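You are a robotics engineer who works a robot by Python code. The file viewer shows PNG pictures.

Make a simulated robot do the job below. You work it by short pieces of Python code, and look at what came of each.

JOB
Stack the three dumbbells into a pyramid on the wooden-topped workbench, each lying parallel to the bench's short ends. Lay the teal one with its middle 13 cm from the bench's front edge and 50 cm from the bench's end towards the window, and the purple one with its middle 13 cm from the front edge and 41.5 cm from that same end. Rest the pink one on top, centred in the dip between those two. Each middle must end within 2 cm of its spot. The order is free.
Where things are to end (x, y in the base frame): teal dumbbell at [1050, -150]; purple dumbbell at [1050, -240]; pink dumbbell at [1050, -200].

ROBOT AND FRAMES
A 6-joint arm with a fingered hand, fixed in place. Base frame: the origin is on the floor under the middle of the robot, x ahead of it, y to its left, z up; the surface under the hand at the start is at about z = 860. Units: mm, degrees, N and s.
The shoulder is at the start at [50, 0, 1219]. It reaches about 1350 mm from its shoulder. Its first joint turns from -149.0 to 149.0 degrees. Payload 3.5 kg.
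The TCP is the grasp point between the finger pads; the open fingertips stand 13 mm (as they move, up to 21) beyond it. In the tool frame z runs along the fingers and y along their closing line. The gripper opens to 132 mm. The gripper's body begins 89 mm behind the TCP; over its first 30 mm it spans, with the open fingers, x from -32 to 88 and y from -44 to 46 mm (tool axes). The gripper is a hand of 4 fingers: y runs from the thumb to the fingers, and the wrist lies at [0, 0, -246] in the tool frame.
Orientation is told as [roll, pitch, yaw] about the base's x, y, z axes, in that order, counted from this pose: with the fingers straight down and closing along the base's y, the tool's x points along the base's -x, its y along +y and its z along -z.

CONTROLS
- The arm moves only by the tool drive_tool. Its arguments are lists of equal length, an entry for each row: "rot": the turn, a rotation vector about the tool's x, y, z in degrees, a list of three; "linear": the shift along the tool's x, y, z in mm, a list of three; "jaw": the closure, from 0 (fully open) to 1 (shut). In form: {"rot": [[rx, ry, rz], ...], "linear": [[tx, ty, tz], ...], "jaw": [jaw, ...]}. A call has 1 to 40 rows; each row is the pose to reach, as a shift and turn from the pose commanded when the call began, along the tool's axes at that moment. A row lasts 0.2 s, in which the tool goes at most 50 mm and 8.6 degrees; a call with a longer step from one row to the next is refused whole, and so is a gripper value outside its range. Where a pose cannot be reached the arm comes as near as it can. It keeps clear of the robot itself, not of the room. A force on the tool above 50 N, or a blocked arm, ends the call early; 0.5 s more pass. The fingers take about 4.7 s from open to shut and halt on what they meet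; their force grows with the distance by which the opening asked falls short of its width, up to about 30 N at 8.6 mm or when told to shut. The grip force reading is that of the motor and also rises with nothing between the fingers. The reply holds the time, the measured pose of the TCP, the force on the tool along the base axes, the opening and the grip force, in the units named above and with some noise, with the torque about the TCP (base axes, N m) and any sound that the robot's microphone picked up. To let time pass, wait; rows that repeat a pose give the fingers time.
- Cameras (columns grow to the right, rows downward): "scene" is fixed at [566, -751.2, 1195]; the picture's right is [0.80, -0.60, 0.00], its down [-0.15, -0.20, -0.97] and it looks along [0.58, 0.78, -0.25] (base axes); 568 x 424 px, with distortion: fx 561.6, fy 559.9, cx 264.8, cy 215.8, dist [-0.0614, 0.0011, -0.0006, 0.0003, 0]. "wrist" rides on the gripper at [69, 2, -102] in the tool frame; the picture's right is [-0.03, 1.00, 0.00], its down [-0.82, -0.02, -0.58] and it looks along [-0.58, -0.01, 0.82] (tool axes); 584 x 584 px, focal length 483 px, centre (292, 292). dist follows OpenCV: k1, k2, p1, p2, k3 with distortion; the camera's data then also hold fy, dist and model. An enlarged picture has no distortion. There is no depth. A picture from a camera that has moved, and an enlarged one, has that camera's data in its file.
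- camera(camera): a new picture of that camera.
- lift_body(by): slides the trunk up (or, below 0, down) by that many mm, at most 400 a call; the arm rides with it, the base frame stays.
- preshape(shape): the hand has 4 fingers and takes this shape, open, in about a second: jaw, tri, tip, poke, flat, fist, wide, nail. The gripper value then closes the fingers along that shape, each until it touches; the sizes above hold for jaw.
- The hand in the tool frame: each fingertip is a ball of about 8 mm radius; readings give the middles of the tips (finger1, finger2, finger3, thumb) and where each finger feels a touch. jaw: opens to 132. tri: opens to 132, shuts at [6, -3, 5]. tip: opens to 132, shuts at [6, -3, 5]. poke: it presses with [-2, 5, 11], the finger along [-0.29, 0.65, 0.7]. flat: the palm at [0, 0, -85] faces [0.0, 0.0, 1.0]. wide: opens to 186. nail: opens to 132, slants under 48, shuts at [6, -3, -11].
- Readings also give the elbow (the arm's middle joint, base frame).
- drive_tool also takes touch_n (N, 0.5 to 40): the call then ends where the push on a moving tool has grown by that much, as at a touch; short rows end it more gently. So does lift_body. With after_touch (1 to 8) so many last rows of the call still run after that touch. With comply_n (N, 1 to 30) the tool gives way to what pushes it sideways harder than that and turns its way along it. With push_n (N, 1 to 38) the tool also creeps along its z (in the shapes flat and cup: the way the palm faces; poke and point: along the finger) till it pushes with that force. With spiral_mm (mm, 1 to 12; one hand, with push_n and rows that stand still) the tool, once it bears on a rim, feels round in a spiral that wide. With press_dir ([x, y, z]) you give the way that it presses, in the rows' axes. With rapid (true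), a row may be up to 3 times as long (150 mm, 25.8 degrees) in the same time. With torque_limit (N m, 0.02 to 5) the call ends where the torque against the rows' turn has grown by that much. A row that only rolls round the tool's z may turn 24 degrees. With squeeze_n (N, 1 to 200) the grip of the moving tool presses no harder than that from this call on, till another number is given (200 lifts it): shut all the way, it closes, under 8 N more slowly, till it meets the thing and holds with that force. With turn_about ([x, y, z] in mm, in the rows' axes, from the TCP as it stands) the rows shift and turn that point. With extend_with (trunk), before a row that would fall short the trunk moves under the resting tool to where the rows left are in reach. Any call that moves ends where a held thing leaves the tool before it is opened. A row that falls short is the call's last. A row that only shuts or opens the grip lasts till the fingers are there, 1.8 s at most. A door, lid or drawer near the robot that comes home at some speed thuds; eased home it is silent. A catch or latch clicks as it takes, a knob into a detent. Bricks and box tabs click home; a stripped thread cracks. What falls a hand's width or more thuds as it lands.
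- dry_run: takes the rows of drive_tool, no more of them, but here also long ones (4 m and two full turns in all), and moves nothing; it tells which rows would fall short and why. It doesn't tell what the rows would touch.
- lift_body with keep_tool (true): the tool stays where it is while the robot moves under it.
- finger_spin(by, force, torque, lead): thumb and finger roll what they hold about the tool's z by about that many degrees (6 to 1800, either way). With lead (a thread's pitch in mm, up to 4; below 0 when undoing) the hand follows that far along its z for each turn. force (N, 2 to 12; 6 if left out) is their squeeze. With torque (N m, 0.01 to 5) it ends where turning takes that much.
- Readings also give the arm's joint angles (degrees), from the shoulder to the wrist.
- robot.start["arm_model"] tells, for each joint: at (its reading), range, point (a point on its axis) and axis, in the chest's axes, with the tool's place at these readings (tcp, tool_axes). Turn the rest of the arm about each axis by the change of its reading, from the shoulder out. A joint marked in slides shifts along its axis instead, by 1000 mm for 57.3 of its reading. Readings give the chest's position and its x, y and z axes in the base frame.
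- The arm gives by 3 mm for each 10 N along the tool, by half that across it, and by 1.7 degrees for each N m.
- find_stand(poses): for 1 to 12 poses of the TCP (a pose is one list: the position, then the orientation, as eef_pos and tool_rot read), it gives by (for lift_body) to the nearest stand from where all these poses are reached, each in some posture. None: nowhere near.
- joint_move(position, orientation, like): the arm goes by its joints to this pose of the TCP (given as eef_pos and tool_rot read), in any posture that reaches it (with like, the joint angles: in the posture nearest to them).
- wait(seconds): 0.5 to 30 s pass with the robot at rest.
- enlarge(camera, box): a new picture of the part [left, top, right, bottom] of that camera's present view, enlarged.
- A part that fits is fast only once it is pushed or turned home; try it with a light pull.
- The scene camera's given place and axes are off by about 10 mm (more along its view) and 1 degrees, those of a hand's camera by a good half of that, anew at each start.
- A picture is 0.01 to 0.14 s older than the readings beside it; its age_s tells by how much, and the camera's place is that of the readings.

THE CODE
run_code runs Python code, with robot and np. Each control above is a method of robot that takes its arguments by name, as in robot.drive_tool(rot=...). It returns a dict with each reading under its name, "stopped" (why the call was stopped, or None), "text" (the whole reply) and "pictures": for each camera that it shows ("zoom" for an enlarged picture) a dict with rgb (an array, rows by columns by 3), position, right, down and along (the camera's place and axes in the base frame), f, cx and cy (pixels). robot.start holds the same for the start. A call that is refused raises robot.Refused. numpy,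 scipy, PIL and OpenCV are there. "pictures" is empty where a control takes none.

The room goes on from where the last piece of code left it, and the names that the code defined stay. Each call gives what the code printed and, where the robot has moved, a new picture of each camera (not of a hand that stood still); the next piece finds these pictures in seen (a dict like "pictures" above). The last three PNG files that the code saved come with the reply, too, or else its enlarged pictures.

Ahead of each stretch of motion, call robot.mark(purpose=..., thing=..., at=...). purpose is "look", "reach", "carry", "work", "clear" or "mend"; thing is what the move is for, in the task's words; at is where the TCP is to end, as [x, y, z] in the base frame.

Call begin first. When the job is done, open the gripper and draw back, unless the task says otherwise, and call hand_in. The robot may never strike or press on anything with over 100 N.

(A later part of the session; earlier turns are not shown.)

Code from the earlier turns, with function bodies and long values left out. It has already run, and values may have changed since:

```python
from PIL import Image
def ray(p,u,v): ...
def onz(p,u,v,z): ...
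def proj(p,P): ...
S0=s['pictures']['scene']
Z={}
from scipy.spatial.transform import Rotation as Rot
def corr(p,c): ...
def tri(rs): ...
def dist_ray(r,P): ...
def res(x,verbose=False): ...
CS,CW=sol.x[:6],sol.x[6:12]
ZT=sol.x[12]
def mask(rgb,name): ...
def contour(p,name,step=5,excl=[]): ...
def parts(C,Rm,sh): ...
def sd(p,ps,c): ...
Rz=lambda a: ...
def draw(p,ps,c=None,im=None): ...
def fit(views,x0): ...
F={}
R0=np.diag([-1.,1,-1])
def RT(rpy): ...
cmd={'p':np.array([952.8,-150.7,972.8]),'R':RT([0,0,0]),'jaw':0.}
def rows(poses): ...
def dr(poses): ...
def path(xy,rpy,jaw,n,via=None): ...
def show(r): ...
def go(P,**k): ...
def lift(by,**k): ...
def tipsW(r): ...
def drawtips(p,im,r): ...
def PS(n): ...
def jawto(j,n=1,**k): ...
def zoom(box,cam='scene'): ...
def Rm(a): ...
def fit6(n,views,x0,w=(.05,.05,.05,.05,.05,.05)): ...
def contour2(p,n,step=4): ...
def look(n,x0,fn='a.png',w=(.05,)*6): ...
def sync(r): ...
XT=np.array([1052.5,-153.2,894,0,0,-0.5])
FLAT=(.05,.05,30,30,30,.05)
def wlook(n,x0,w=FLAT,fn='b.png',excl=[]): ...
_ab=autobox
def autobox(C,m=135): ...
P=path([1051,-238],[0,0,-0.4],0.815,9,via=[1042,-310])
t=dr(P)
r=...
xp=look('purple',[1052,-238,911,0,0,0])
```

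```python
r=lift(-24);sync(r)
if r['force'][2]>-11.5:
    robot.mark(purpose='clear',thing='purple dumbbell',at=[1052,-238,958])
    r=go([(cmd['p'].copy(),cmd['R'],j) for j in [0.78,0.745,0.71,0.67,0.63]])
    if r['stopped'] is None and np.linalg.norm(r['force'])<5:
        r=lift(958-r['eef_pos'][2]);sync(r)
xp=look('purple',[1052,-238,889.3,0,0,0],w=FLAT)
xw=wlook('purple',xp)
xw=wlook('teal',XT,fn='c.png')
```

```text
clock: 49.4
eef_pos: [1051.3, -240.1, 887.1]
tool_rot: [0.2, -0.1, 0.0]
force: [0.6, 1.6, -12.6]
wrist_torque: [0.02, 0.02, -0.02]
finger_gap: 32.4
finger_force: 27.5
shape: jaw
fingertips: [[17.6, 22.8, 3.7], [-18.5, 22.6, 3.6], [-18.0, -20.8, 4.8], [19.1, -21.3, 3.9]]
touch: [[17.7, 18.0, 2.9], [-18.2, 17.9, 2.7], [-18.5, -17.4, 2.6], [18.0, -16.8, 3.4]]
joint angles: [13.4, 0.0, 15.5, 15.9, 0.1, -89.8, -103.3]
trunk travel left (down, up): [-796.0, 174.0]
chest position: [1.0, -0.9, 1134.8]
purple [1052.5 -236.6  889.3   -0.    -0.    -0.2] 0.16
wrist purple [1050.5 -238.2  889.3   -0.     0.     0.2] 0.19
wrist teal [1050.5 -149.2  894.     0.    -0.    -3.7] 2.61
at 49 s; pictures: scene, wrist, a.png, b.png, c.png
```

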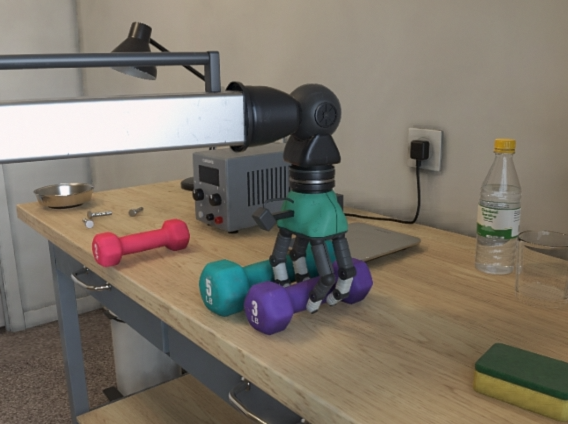

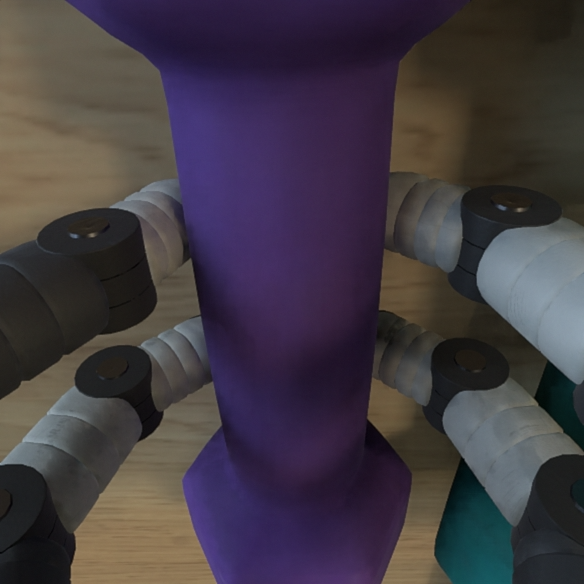

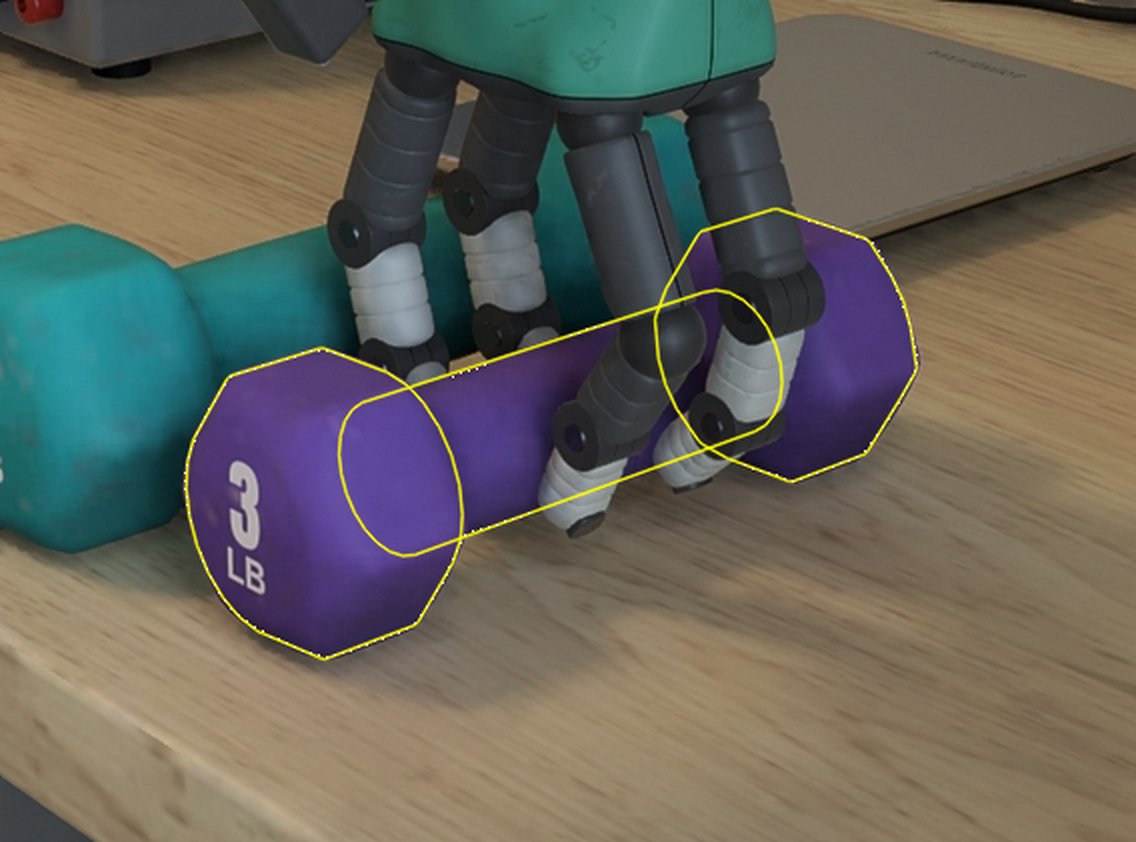

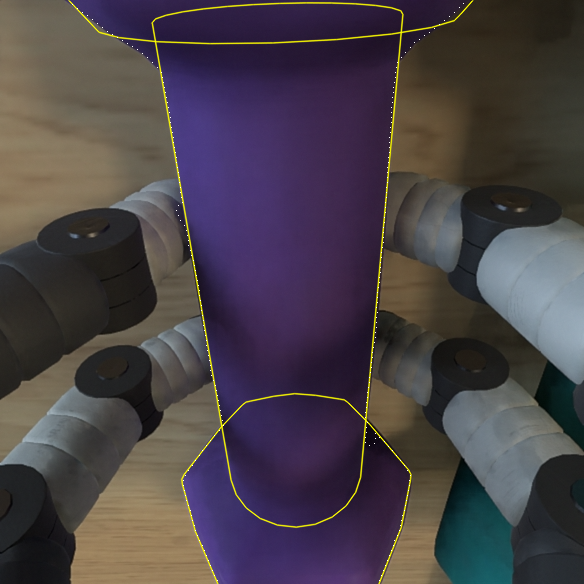

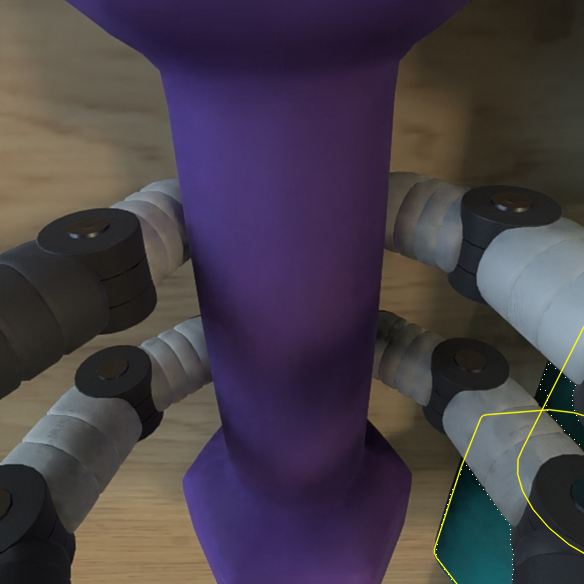

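```python
robot.mark(purpose='clear',thing='purple dumbbell',at=[1052,-238,958])
r=go([(cmd['p'].copy(),cmd['R'],j) for j in [0.78,0.745,0.71,0.67,0.63]])
if r['stopped'] is None and np.linalg.norm(r['force'])<5:
    r=lift(958-r['eef_pos'][2]);sync(r)
xp=look('purple',[1052,-238,889.3,0,0,0],w=FLAT)
xw=wlook('purple',xp)
xt=look('teal',XT,fn='c.png',w=FLAT)
x,e=fit([(corr(Z['pink1'],CS),contour(Z['pink1'],'pink'))],F['pink']);print('pink',x.round(1),e)
```

```text
clock: 51.4
eef_pos: [1050.8, -236.3, 884.1]
tool_rot: [0.1, -0.2, 0.0]
force: [-0.5, 0.9, 0.1]
mean force: [0.37, -0.15, -2.33]
wrist_torque: [0.06, -0.01, 0.04]
finger_gap: 48.0
finger_force: 0.1
shape: jaw
fingertips: [[17.9, 31.9, 5.5], [-18.1, 32.1, 4.9], [-17.7, -32.3, 5.1], [17.8, -31.5, 6.4]]
joint angles: [13.4, 0.0, 15.5, 15.9, 0.1, -89.8, -103.2]
joints allow a turn about the tool's z of: [270.0, -70.0]
trunk travel left (down, up): [-796.0, 174.0]
chest position: [0.0, -0.6, 1131.4]
clock: 52.7
eef_pos: [1051.1, -237.5, 959.8]
tool_rot: [0.1, -0.2, 0.0]
force: [-0.7, 0.1, 0.1]
wrist_torque: [-0.02, 0.0, 0.0]
finger_gap: 48.0
finger_force: 0.0
shape: jaw
fingertips: [[17.9, 31.9, 5.5], [-18.1, 32.1, 4.9], [-17.7, -32.3, 5.1], [17.8, -31.5, 6.4]]
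joint angles: [13.4, 0.0, 15.5, 15.9, 0.1, -89.8, -103.3]
trunk travel left (down, up): [-870.0, 100.0]
chest position: [-0.6, -0.7, 1206.7]
purple [1052.8 -236.5  889.3    0.    -0.    -0.1] 0.21
wrist purple [1050.3 -237.1  889.3    0.     0.     0.3] 0.19
teal [1052.6 -152.5  894.    -0.    -0.    -0.8] 0.43
pink [986.7 146.8  -0.5 172.4  36.5  53.3   6.2  22.8  16.6] 0.11479992039009533
at 53 s; pictures: scene, wrist, a.png, b.png, c.png
```

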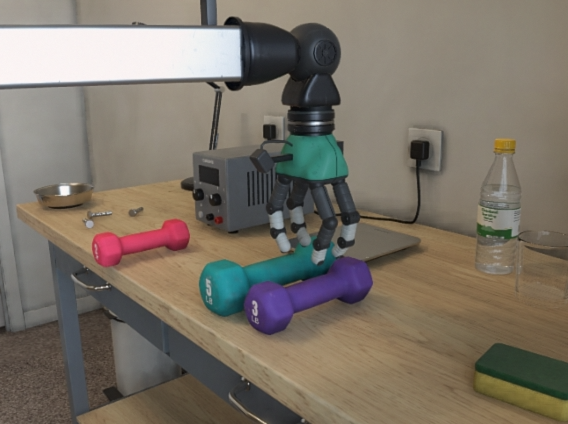

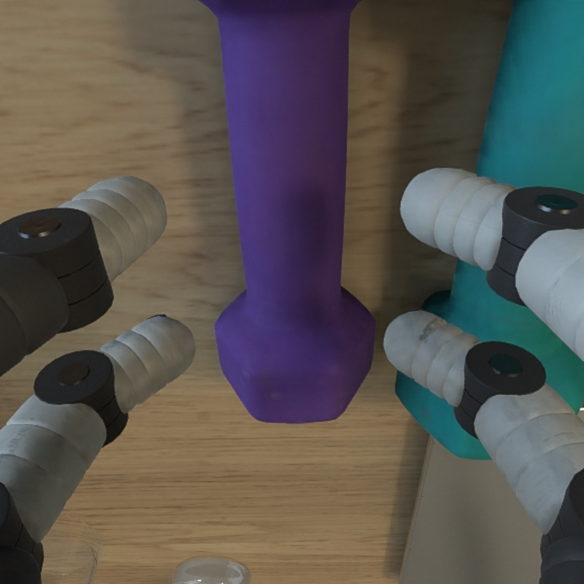

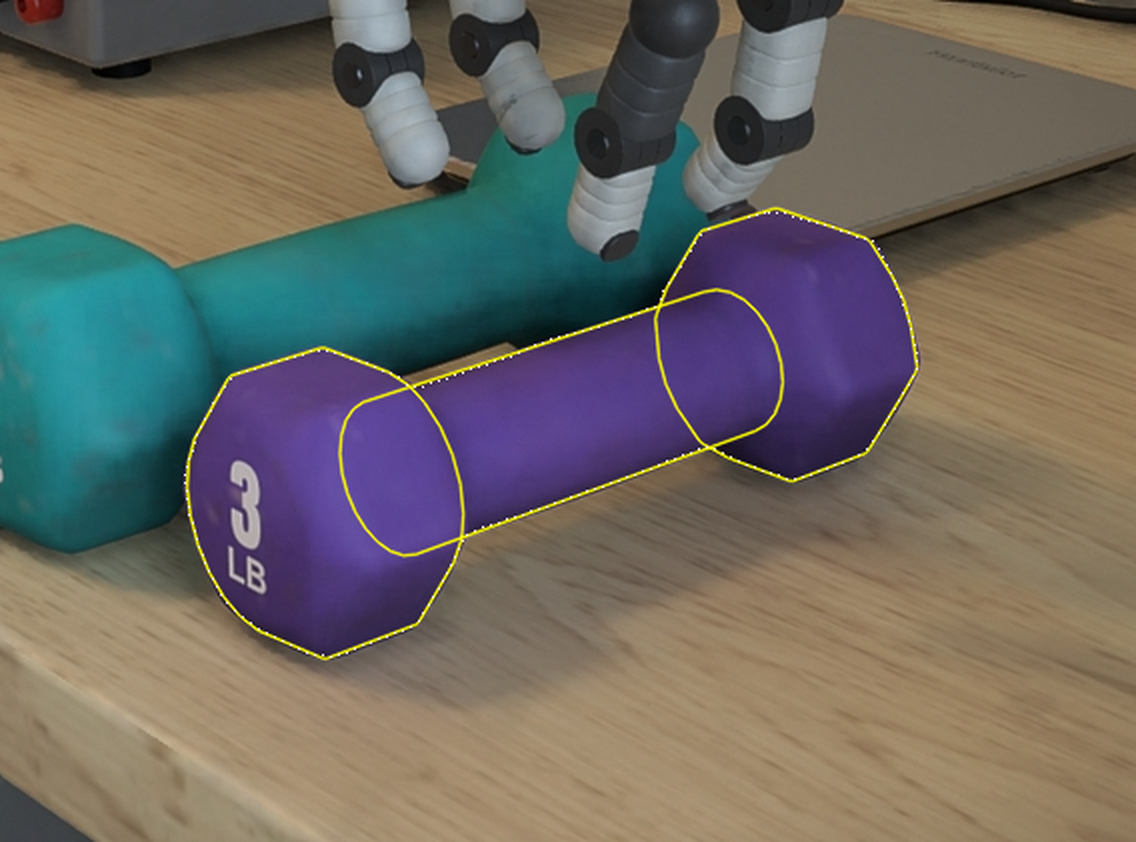

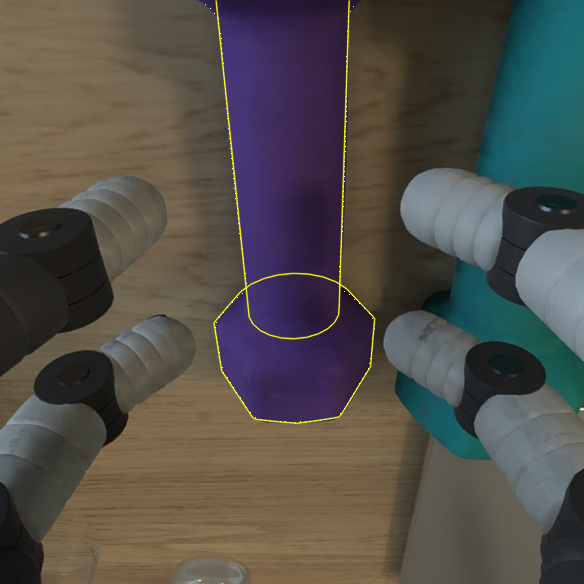

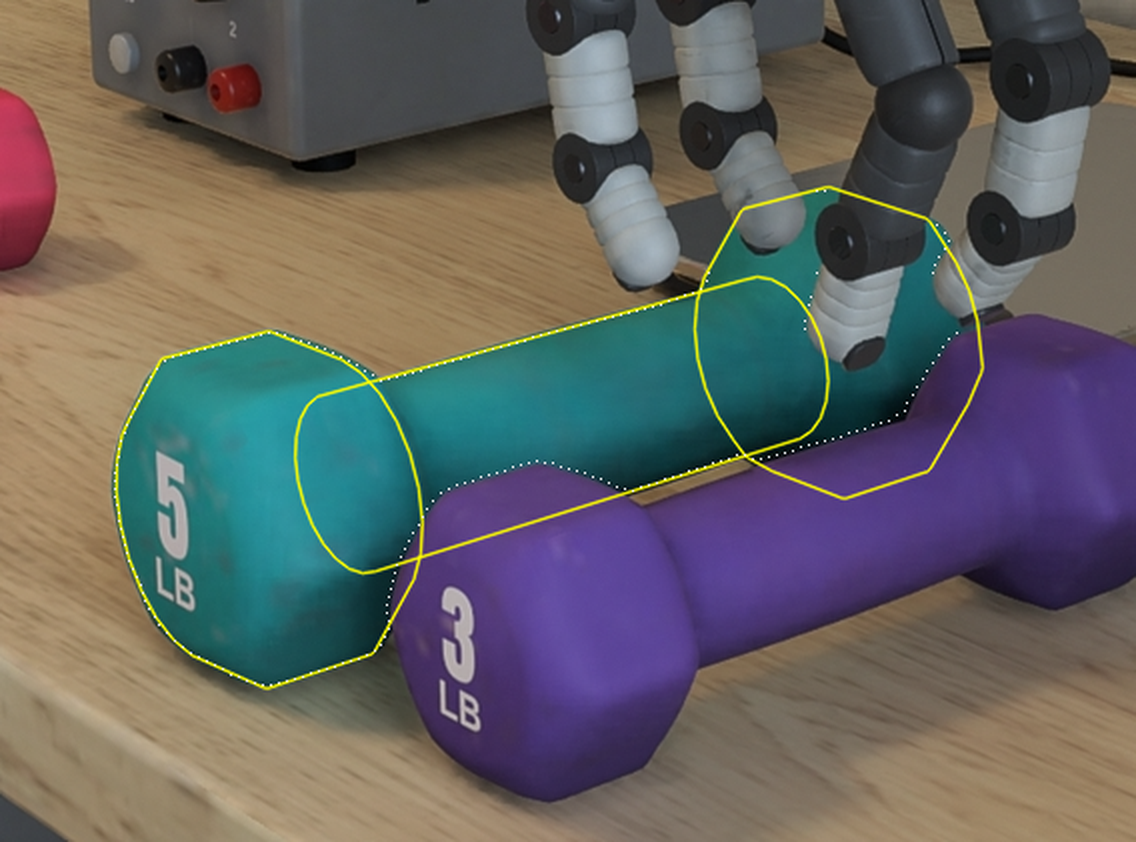

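```python
F['pink']=x;XP=np.array([1052,-237,889.3,0,0,0])
print('supply corner',onz(corr(S0,CS),232,233,ZT))
cmd['p']=np.array([1051,-237.5,959.6]);cmd['R']=RT([0.1,-0.2,0])
robot.mark(purpose='reach',thing='pink dumbbell',at=[986,146,888])
P=path([986,146],[0,0,0],0.53,14);t=dr(P);print(t)
if t.startswith('every'): r=go(P)
xk=wlook('pink',[986.7,146.7,887,0,0,0])
pw=corr(robot.camera(camera='wrist')['pictures']['wrist'],CW)
x,e=fit([(corr(Z['pink1'],CS),contour(Z['pink1'],'pink')),(pw,contour(pw,'pink'))],F['pink']);print('pink',x.round(1),e)
```

```text
supply corner [1192.49036015  157.91243074  860.28023948]
every row is in reach
clock: 56.1
eef_pos: [989.3, 145.5, 957.1]
tool_rot: [0.1, -0.2, 0.0]
force: [0.1, 0.1, 0.2]
wrist_torque: [-0.04, -0.02, -0.02]
finger_gap: 61.8
finger_force: 0.1
shape: jaw
fingertips: [[17.8, 39.3, 5.2], [-17.8, 38.9, 5.0], [-17.6, -38.8, 6.6], [17.5, -39.3, 5.5]]
joint angles: [-8.8, 0.0, 13.3, 13.6, 0.0, -89.8, -81.1]
joints allow a turn about the tool's z of: [250.0, -90.0]
trunk travel left (down, up): [-870.0, 100.0]
chest position: [0.1, 1.0, 1204.9]
wrist pink [984.  143.4 887.    0.    0.    0.3] 0.24
pink [985.1 143.4   0.1 171.1  36.   55.1   9.5  23.5  16.6] 0.28325513131703817
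at 56 s; pictures: scene, wrist, b.png
```

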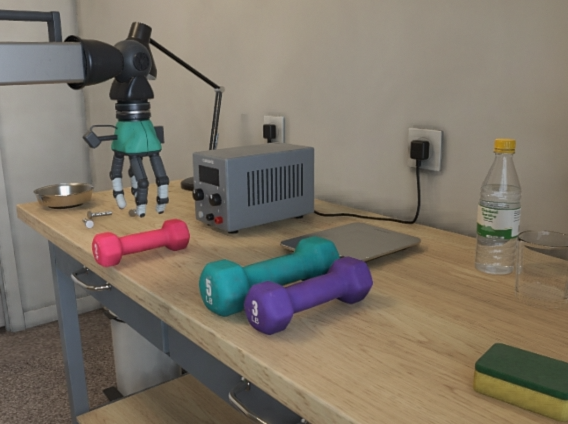

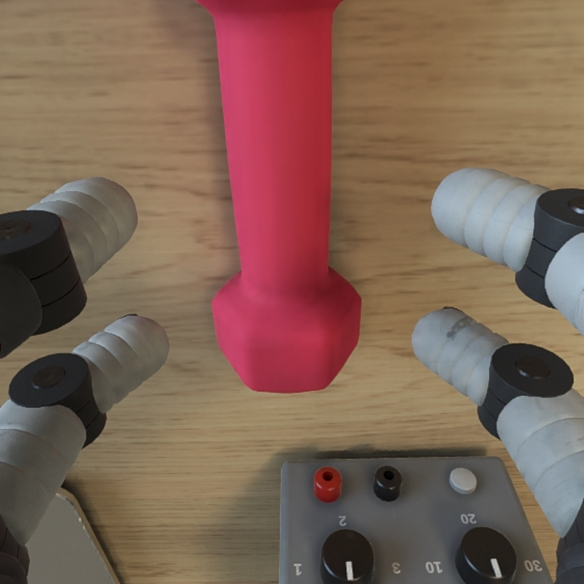

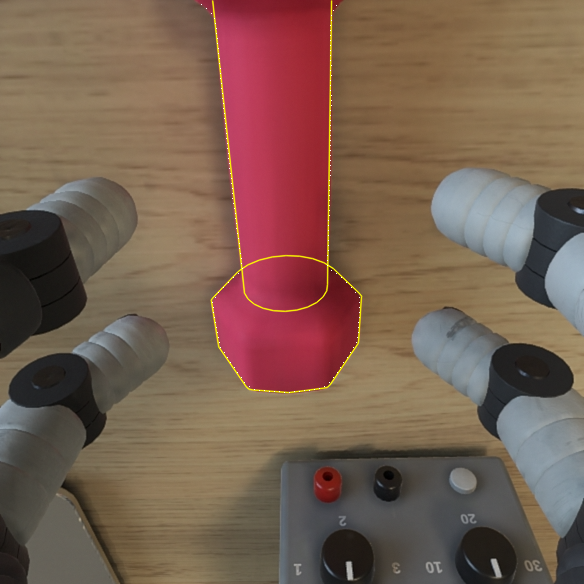

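```python
F['pink'][3:]=[171.5,36.3,53.1,6.5,22.8,16.6]
r=lift(-69.5)
cmd['p']=np.array([(989.3+r['eef_pos'][0])/2,(145.5+r['eef_pos'][1])/2,r['eef_pos'][2]])
a=cmd['p'].copy();b=np.array([984.8,143.2,a[2]])
r=go([(a+(b-a)*u,cmd['R'],j) for u,j in [(.3,.57),(.75,.61),(1,.65),(1,.83),(1,.83)]]);print(np.round(tipsW(r),1));ZG=r['eef_pos'][2]
if r['finger_force']>12:
    robot.mark(purpose='carry',thing='pink dumbbell',at=[1052,-199,936])
    r=lift(85)
    xk=wlook('pink',[985,143,r['eef_pos'][2],0,0,0],w=(.05,.05,1,1,1,.05))
    xk=look('pink',xk)
```

```text
clock: 57.3
eef_pos: [989.8, 145.7, 889.9]
tool_rot: [-0.1, -0.2, 0.0]
force: [-1.3, -0.4, -0.4]
wrist_torque: [0.0, 0.0, 0.03]
finger_gap: 61.8
finger_force: 0.0
shape: jaw
fingertips: [[17.8, 39.3, 5.2], [-17.8, 38.9, 5.0], [-17.6, -38.8, 6.6], [17.5, -39.3, 5.5]]
joint angles: [-8.8, 0.0, 13.3, 13.6, 0.0, -89.8, -81.1]
trunk travel left (down, up): [-800.0, 170.0]
chest position: [0.8, -0.1, 1134.8]
clock: 58.8
eef_pos: [984.1, 142.7, 888.4]
tool_rot: [-0.1, -0.1, 0.0]
force: [0.2, -1.6, -1.8]
mean force: [-0.38, -0.29, -1.42]
wrist_torque: [-0.02, 0.01, 0.02]
finger_gap: 33.2
finger_force: 30.2
shape: jaw
fingertips: [[17.3, 21.2, 4.8], [-18.0, 21.4, 3.9], [-18.4, -22.0, 4.7], [17.4, -21.9, 4.0]]
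touch: [[17.9, 16.5, 2.4], [-18.4, 17.1, 3.3], [-19.2, -16.7, 3.1], [18.0, -16.9, 2.6]]
joint angles: [-8.7, 0.0, 13.1, 13.5, 0.0, -89.7, -81.1]
joints allow a turn about the tool's z of: [250.0, -90.0]
trunk travel left (down, up): [-800.0, 170.0]
chest position: [2.3, 1.0, 1135.8]
[[ 966.8  163.9  883.5]
 [1002.1  164.1  884.5]
 [1002.5  120.7  883.8]
 [ 966.7  120.8  884.4]]
clock: 60.4
eef_pos: [984.5, 142.2, 975.9]
tool_rot: [-0.1, -0.1, 0.0]
force: [-1.3, 1.1, -9.7]
wrist_torque: [0.02, 0.01, -0.04]
finger_gap: 33.2
finger_force: 30.1
shape: jaw
fingertips: [[17.3, 21.2, 4.8], [-18.0, 21.4, 3.9], [-18.4, -22.0, 4.7], [17.4, -21.9, 4.0]]
touch: [[18.3, 16.3, 2.8], [-17.8, 17.1, 3.8], [-18.0, -16.9, 3.3], [18.4, -16.7, 3.2]]
joint angles: [-8.7, 0.0, 13.1, 13.5, 0.0, -89.8, -81.2]
trunk travel left (down, up): [-885.0, 85.0]
chest position: [1.2, 0.1, 1222.5]
wrist pink [984.6 143.6 974.4   0.2   0.5   0.3] 0.2
pink [985.5 142.3 975.2  -1.7   0.3  -0.6] 0.19
at 60 s; pictures: scene, wrist, b.png, a.png
```

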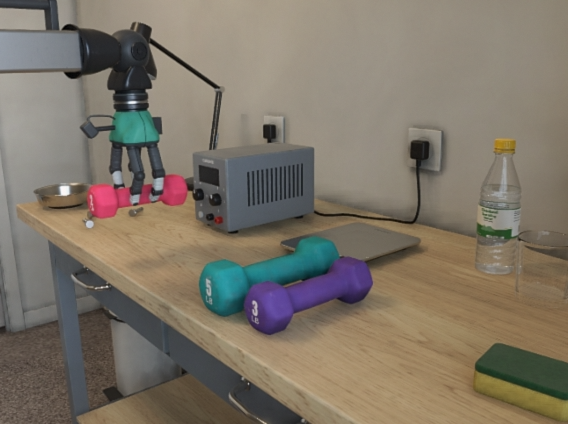

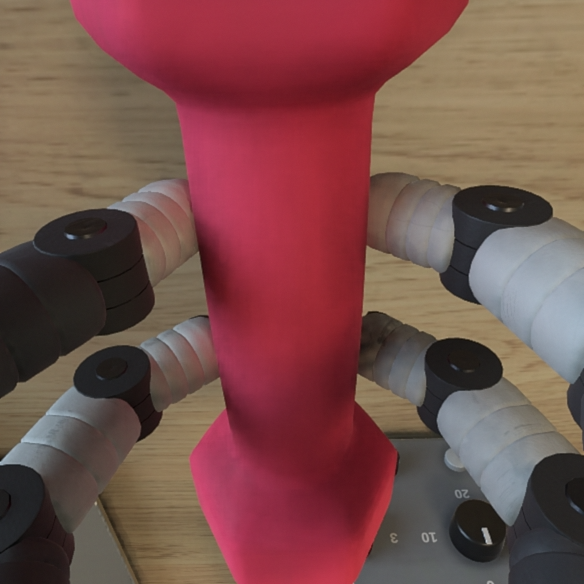

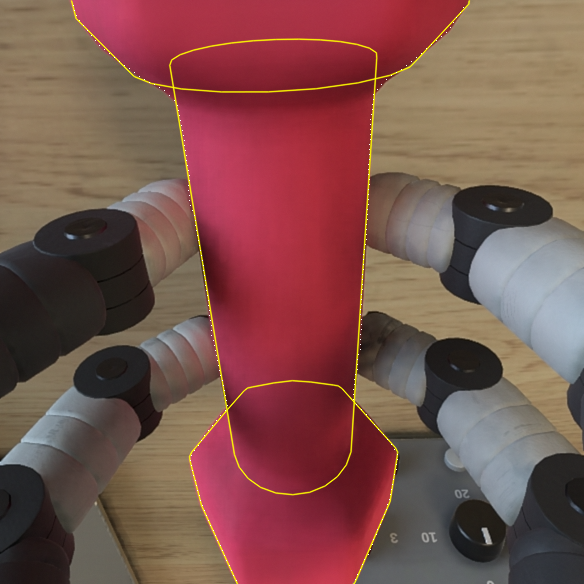

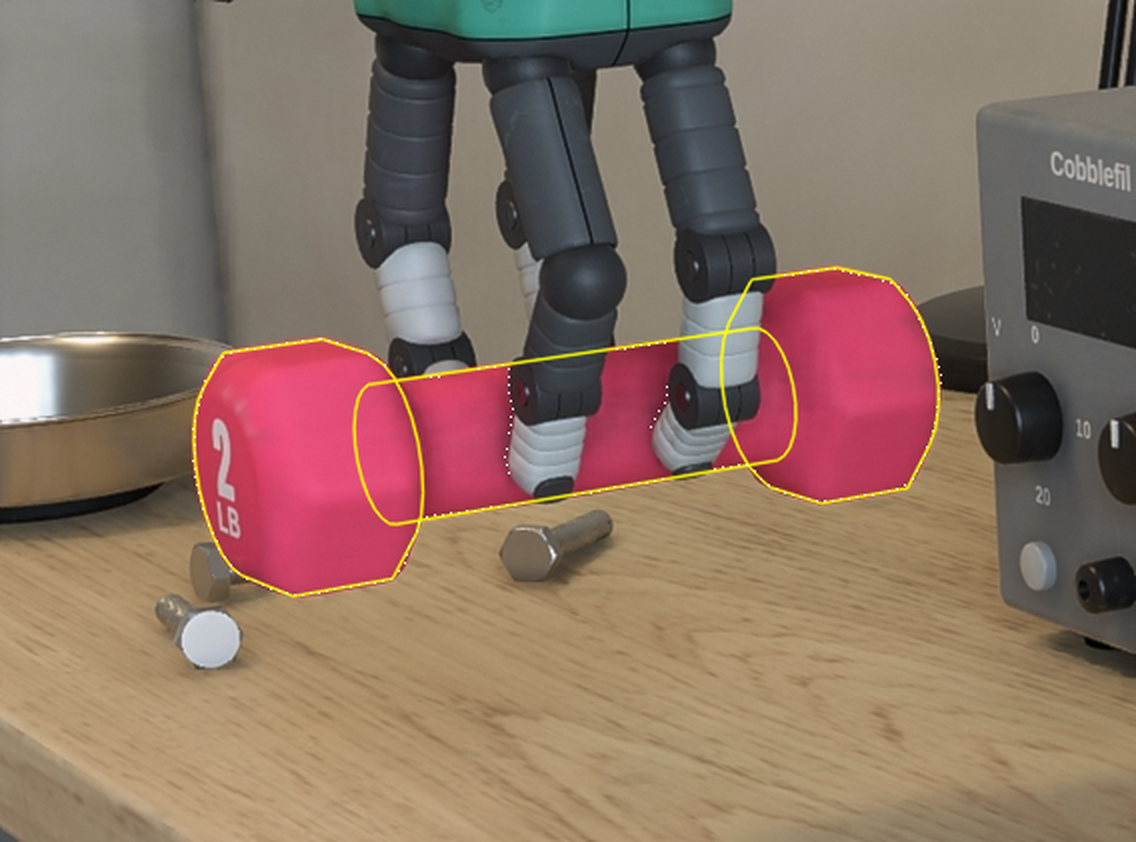

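```python
cmd['p'][:2]=[984.6,142.8]
P=path([1052,-199.7],[0,0,-0.3],0.83,14,via=[1010,-60]);t=dr(P);print(t)
if t.startswith('every'): r=go(P)
xk=wlook('pink',[1052,-199,974.5,0,0,0],w=(.05,.05,1,1,1,.05))
xk=look('pink',xk)
pw=corr(robot.camera(camera='wrist')['pictures']['wrist'],CW)
im=draw(pw,parts(XT[:3],Rm(XT[3:]),F['teal'][3:])[1:]+parts(XP[:3],Rm(XP[3:]),F['purple'][3:])[1:]);Image.fromarray(im).save('b.png')
```

```text
every row is in reach
clock: 62.4
eef_pos: [1009.7, -14.8, 976.4]
tool_rot: [0.0, 0.0, -0.6]
force: [0.1, 0.1, -9.1]
wrist_torque: [-0.01, -0.01, 0.02]
finger_gap: 33.1
finger_force: 30.4
shape: jaw
fingertips: [[17.3, 21.2, 4.8], [-18.0, 21.4, 3.9], [-18.4, -22.0, 4.7], [17.7, -22.1, 2.6]]
touch: [[17.5, 16.4, 3.2], [-17.6, 17.3, 3.7], [-18.4, -16.7, 2.7], [18.3, -16.9, 3.5]]
joint angles: [0.9, 0.0, 13.5, 13.8, 0.0, -89.9, -90.3]
out of reach, approached as far as the arm can: row 7 (row 7: the arm can't take that pose from this posture; short by 28.0 mm and 0.0 degrees)
joints allow a turn about the tool's z of: [260.0, -80.0]
trunk travel left (down, up): [-885.0, 85.0]
chest position: [0.6, -0.5, 1224.2]
wrist pink [ 976.3    0.3 1003.4   -3.3   11.6  303.1] 8.11
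code6:38: RuntimeWarning: invalid value encountered in cast
  uv=proj(p,P);h=uv[ConvexHull(uv).vertices];cv2.polylines(im,[((h-.5)*16).astype(np.int32)],True,(255,255,0),1,cv2.LINE_AA,4)
pink [ 595.7 -676.7 1182.1   35.1  -26.6  260.1] 0.8
at 62 s; pictures: scene, wrist, a.png, b.png
```

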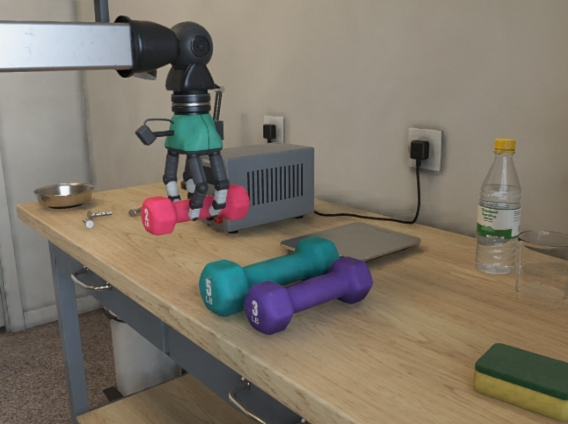

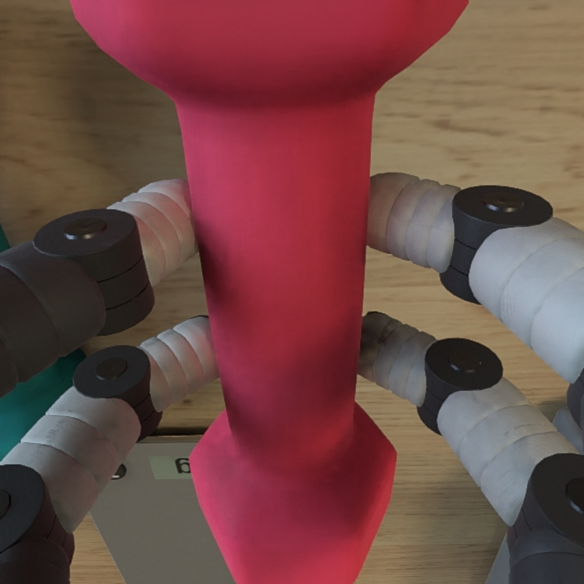

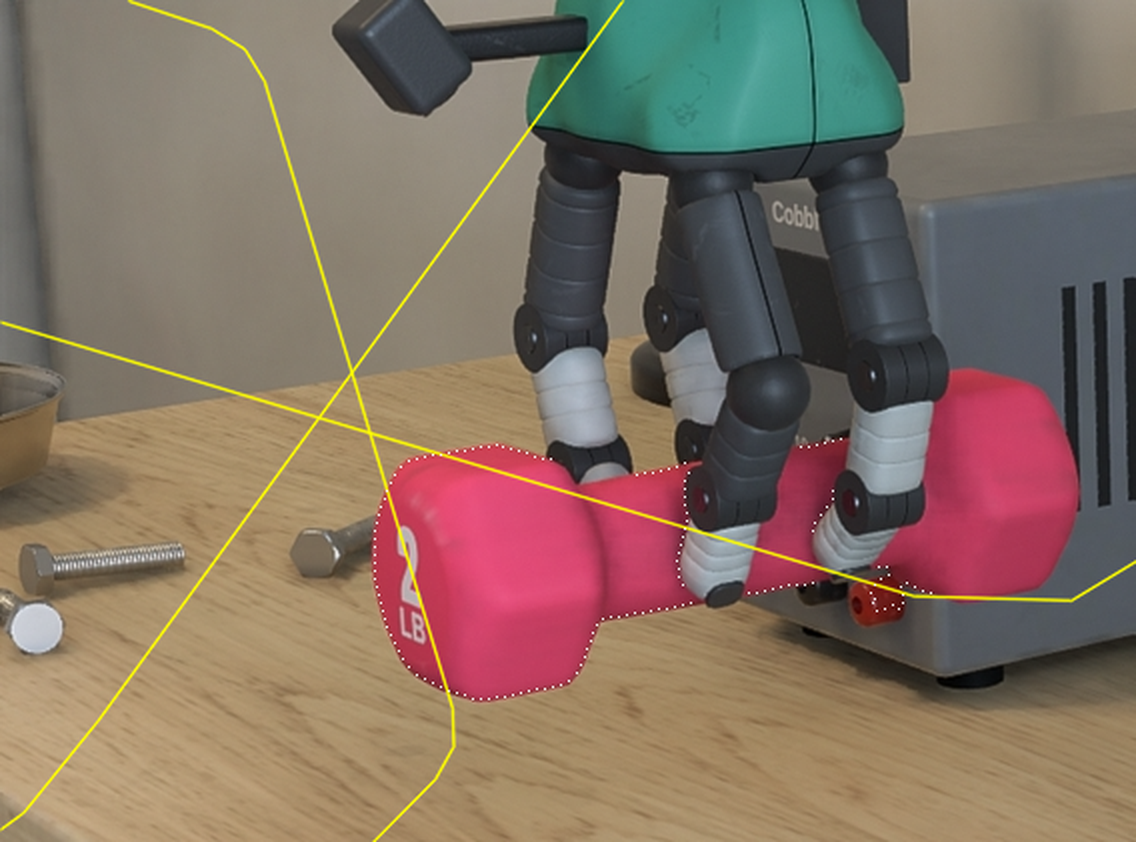

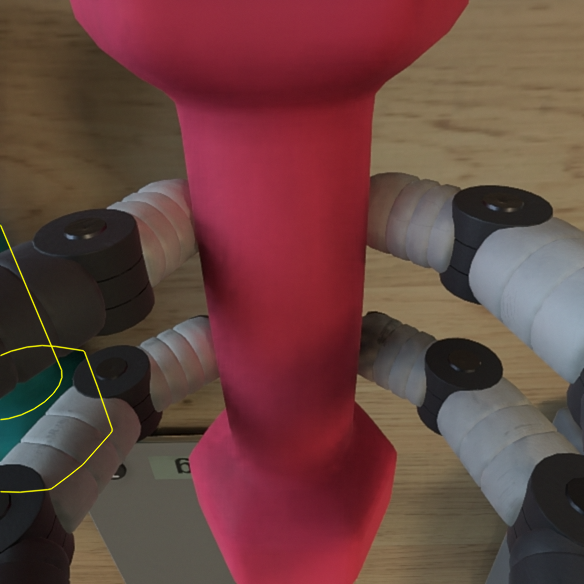

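```python
import re,ast
def drtips(l):
    t=robot.dry_run(linear=[l],rot=[[0,0,0]],jaw=[cmd['jaw']])['text']
    return np.array(ast.literal_eval(re.search(r'base frame\): (\[\[.*\]\])',t).group(1))).mean(0),t.split('\nfingertips')[0]
def readcmd(r):
    o,t=drtips([0,0,0]);A=np.stack([(drtips((1500*e).tolist())[0]-drtips((-1500*e).tolist())[0])/3000 for e in np.eye(3)],1)
    R=Rot.from_matrix(A).as_matrix();p=o-R@np.mean(r['fingertips'],0)
    print('cmd',p.round(1),Rot.from_matrix(R@R0.T).as_euler('xyz',degrees=True).round(2),t);return p,R
p,R=readcmd(r)
for dz in [-4,-3,-2,-1,1,2,3,4]:print(dz,drtips([0,0,-dz])[1][:110])
```

```text
cmd [1009.7  -16.1  976.2] [-0.09  0.   -0.53] every row is in reach
-4 would fall short: row 1 (row 1: the arm can't take that pose from this posture; short by 5.0 mm and 0.0 degree
-3 would fall short: row 1 (row 1: the arm can't take that pose from this posture; short by 4.0 mm and 0.0 degree
-2 every row is in reach
-1 every row is in reach
1 every row is in reach
2 every row is in reach
3 every row is in reach
4 would fall short: row 1 (row 1: the arm can't take that pose from this posture; short by 3.0 mm and 0.0 degree
at 62 s; pictures: scene, wrist
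```

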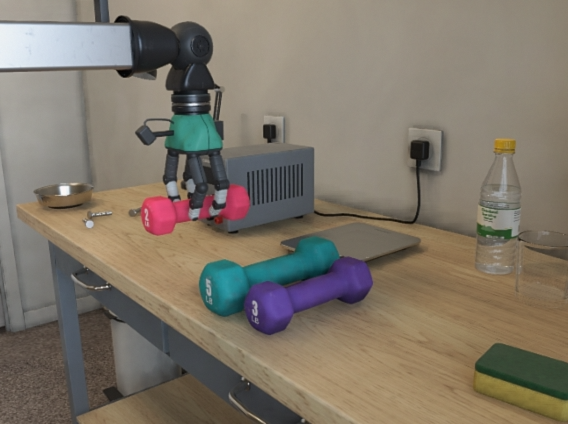

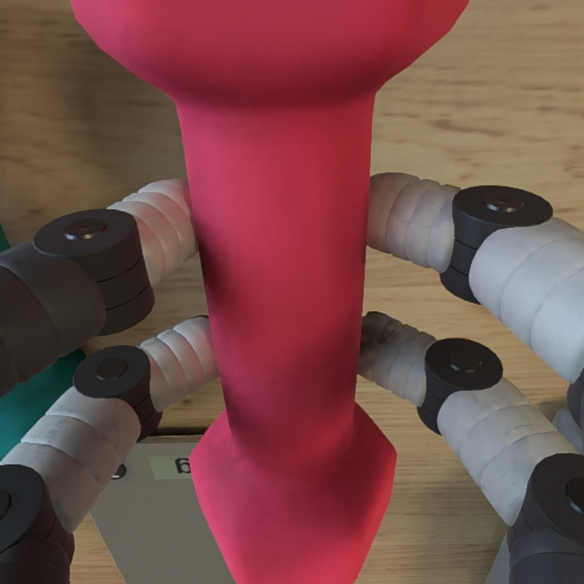

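```python
cmd['p'],cmd['R']=p,R
P=path([1052,-199.7],[0,0,-0.3],0.83,11);t=dr(P);print(t)
if t.startswith('every'): r=go(P)
if abs(r['eef_pos'][1]+199)<15:
    xk=wlook('pink',[1052,-199,974.5,0,0,0],w=(.05,.05,1,1,1,.05))
    xk=look('pink',xk)
    pw=corr(robot.camera(camera='wrist')['pictures']['wrist'],CW)
    im=draw(pw,parts(XT[:3],Rm(XT[3:]),F['teal'][3:])[1:]+parts(XP[:3],Rm(XP[3:]),F['purple'][3:])[1:]);Image.fromarray(im).save('b.png')
```

```text
would fall short: row 5, 6, 7, 8, 9, 10, 11 (row 5: the arm can't take that pose from this posture; short by 13.0 mm and 0.0 degrees; no clear posture reaches the last pose from here; with extend_with the robot looks for a place from which the rows are in reach)
at 62 s; pictures: scene, wrist
```

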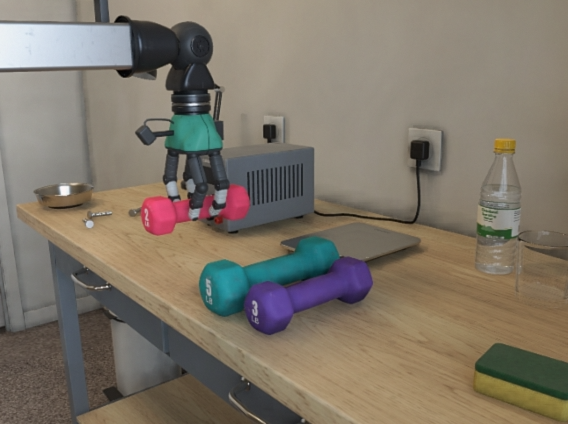

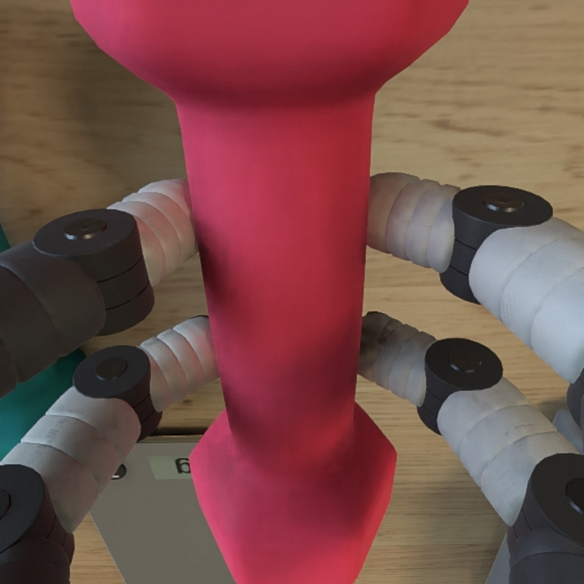

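```python
def off(P,dz):return [(p+[0,0,dz],R,j) for p,R,j in P]
for dz in [-1,0,0.5,1,1.5,2,2.5,3]:print(dz,dr(off(P,dz))[:70])
```

```text
-1 would fall short: row 3, 4, 5, 6, 7, 8, 9, 10, 11 (row 3: the arm can'
0 would fall short: row 5, 6, 7, 8, 9, 10, 11 (row 5: the arm can't take
0.5 would fall short: row 6, 9 (row 6: the arm can't take that pose from t
1 every row is in reach
1.5 every row is in reach
2 every row is in reach
2.5 every row is in reach
3 every row is in reach
at 62 s; pictures: scene, wrist
```

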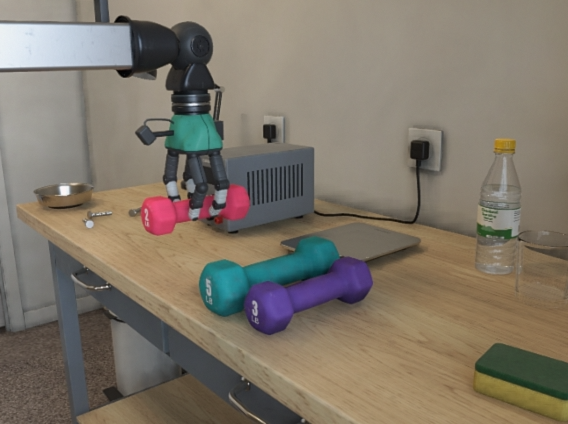

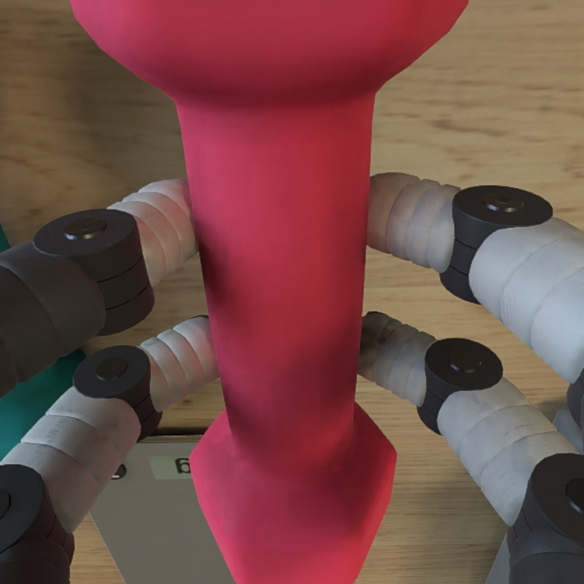

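```python
r=go(off(P,2.2))
if abs(r['eef_pos'][1]+199)<15:
    xk=wlook('pink',[1052,-199,r['eef_pos'][2]-1.3,0,0,0],w=(.05,.05,1,1,1,.05))
    xk=look('pink',xk)
    pw=corr(robot.camera(camera='wrist')['pictures']['wrist'],CW)
    im=draw(pw,parts(XT[:3],Rm(XT[3:]),F['teal'][3:])[1:]+parts(XP[:3],Rm(XP[3:]),F['purple'][3:])[1:]);Image.fromarray(im).save('b.png')
```

```text
clock: 65.6
eef_pos: [1051.6, -200.6, 976.7]
tool_rot: [0.0, 0.0, -0.6]
force: [0.3, -0.3, -10.0]
wrist_torque: [0.02, 0.01, 0.01]
finger_gap: 33.1
finger_force: 30.3
shape: jaw
fingertips: [[17.3, 21.2, 4.8], [-18.0, 21.4, 3.9], [-18.4, -22.0, 4.7], [18.3, -21.9, 3.6]]
touch: [[18.7, 16.0, 2.9], [-18.4, 15.7, 2.8], [-17.7, -17.1, 2.4], [17.5, -16.7, 3.8]]
joint angles: [11.3, 0.0, 15.3, 15.6, 0.0, -89.9, -100.7]
joints allow a turn about the tool's z of: [270.0, -70.0]
trunk travel left (down, up): [-885.0, 85.0]
chest position: [0.6, -0.8, 1224.2]
wrist pink [1051.6 -201.3  974.5    0.1    0.9   -0.2] 0.19
pink [1053.5 -200.3  974.8   -0.3    0.3   -0.7] 0.26
at 66 s; pictures: scene, wrist, a.png, b.png
```

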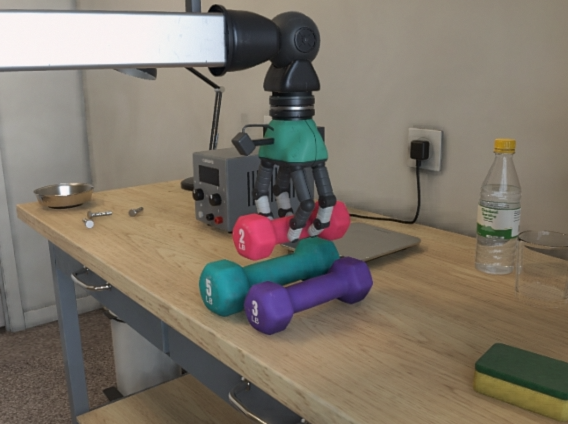

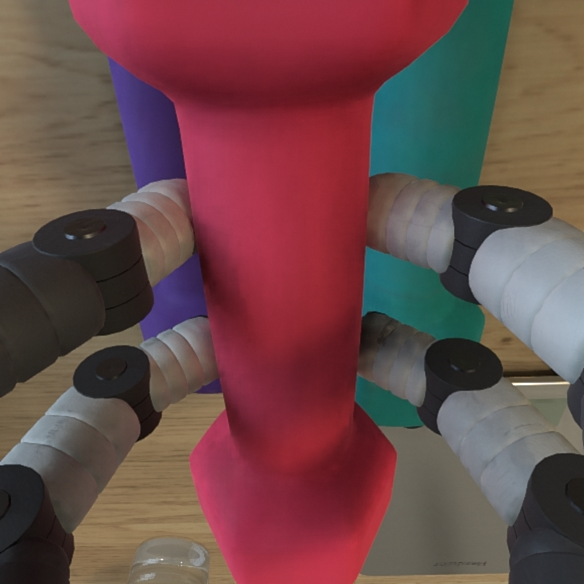

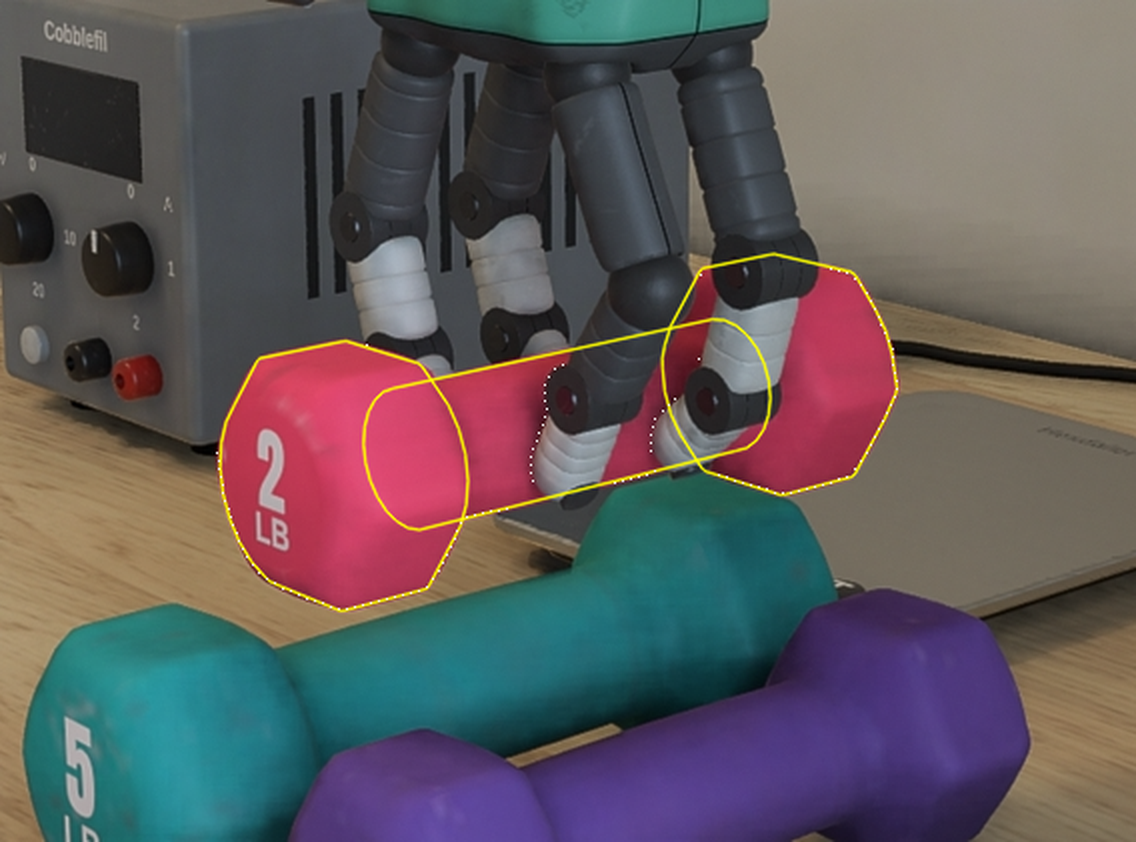

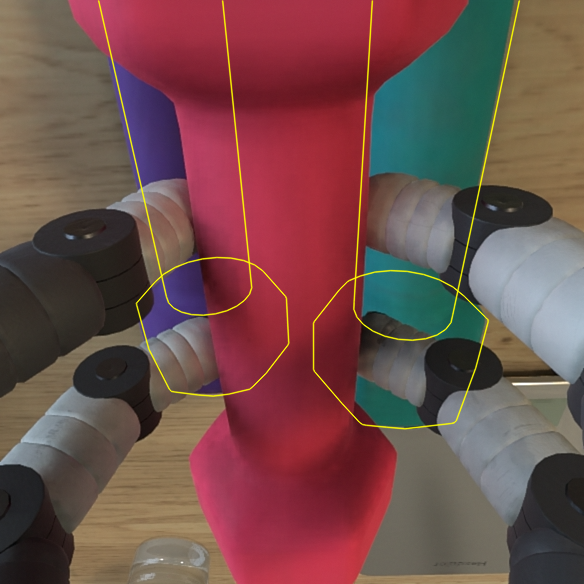

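```python
r=lift(-40.5)
xk=look('pink',[1052,-199.5,935,0,0,0])
```

```text
clock: 66.7
eef_pos: [1051.9, -198.8, 937.7]
tool_rot: [-0.1, -0.4, -0.6]
force: [5.4, 1.5, 17.0]
wrist_torque: [-0.04, -0.06, -0.03]
finger_gap: 34.3
finger_force: 29.6
shape: jaw
fingertips: [[18.1, 19.7, 3.7], [-17.9, 21.1, 2.5], [-18.0, -22.2, 3.0], [18.6, -21.8, 2.7]]
touch: [[18.5, 16.5, 2.9], [-18.3, 16.3, 1.3], [-17.8, -17.0, 1.8], [18.4, -16.3, 2.5]]
joint angles: [11.2, 0.0, 15.3, 15.6, 0.0, -89.6, -100.6]
trunk travel left (down, up): [-845.0, 125.0]
chest position: [-1.8, -0.0, 1182.3]
pink [1054.3 -199.   938.3    0.6   -0.6   -0.6] 0.23
at 67 s; pictures: scene, wrist, a.png
```

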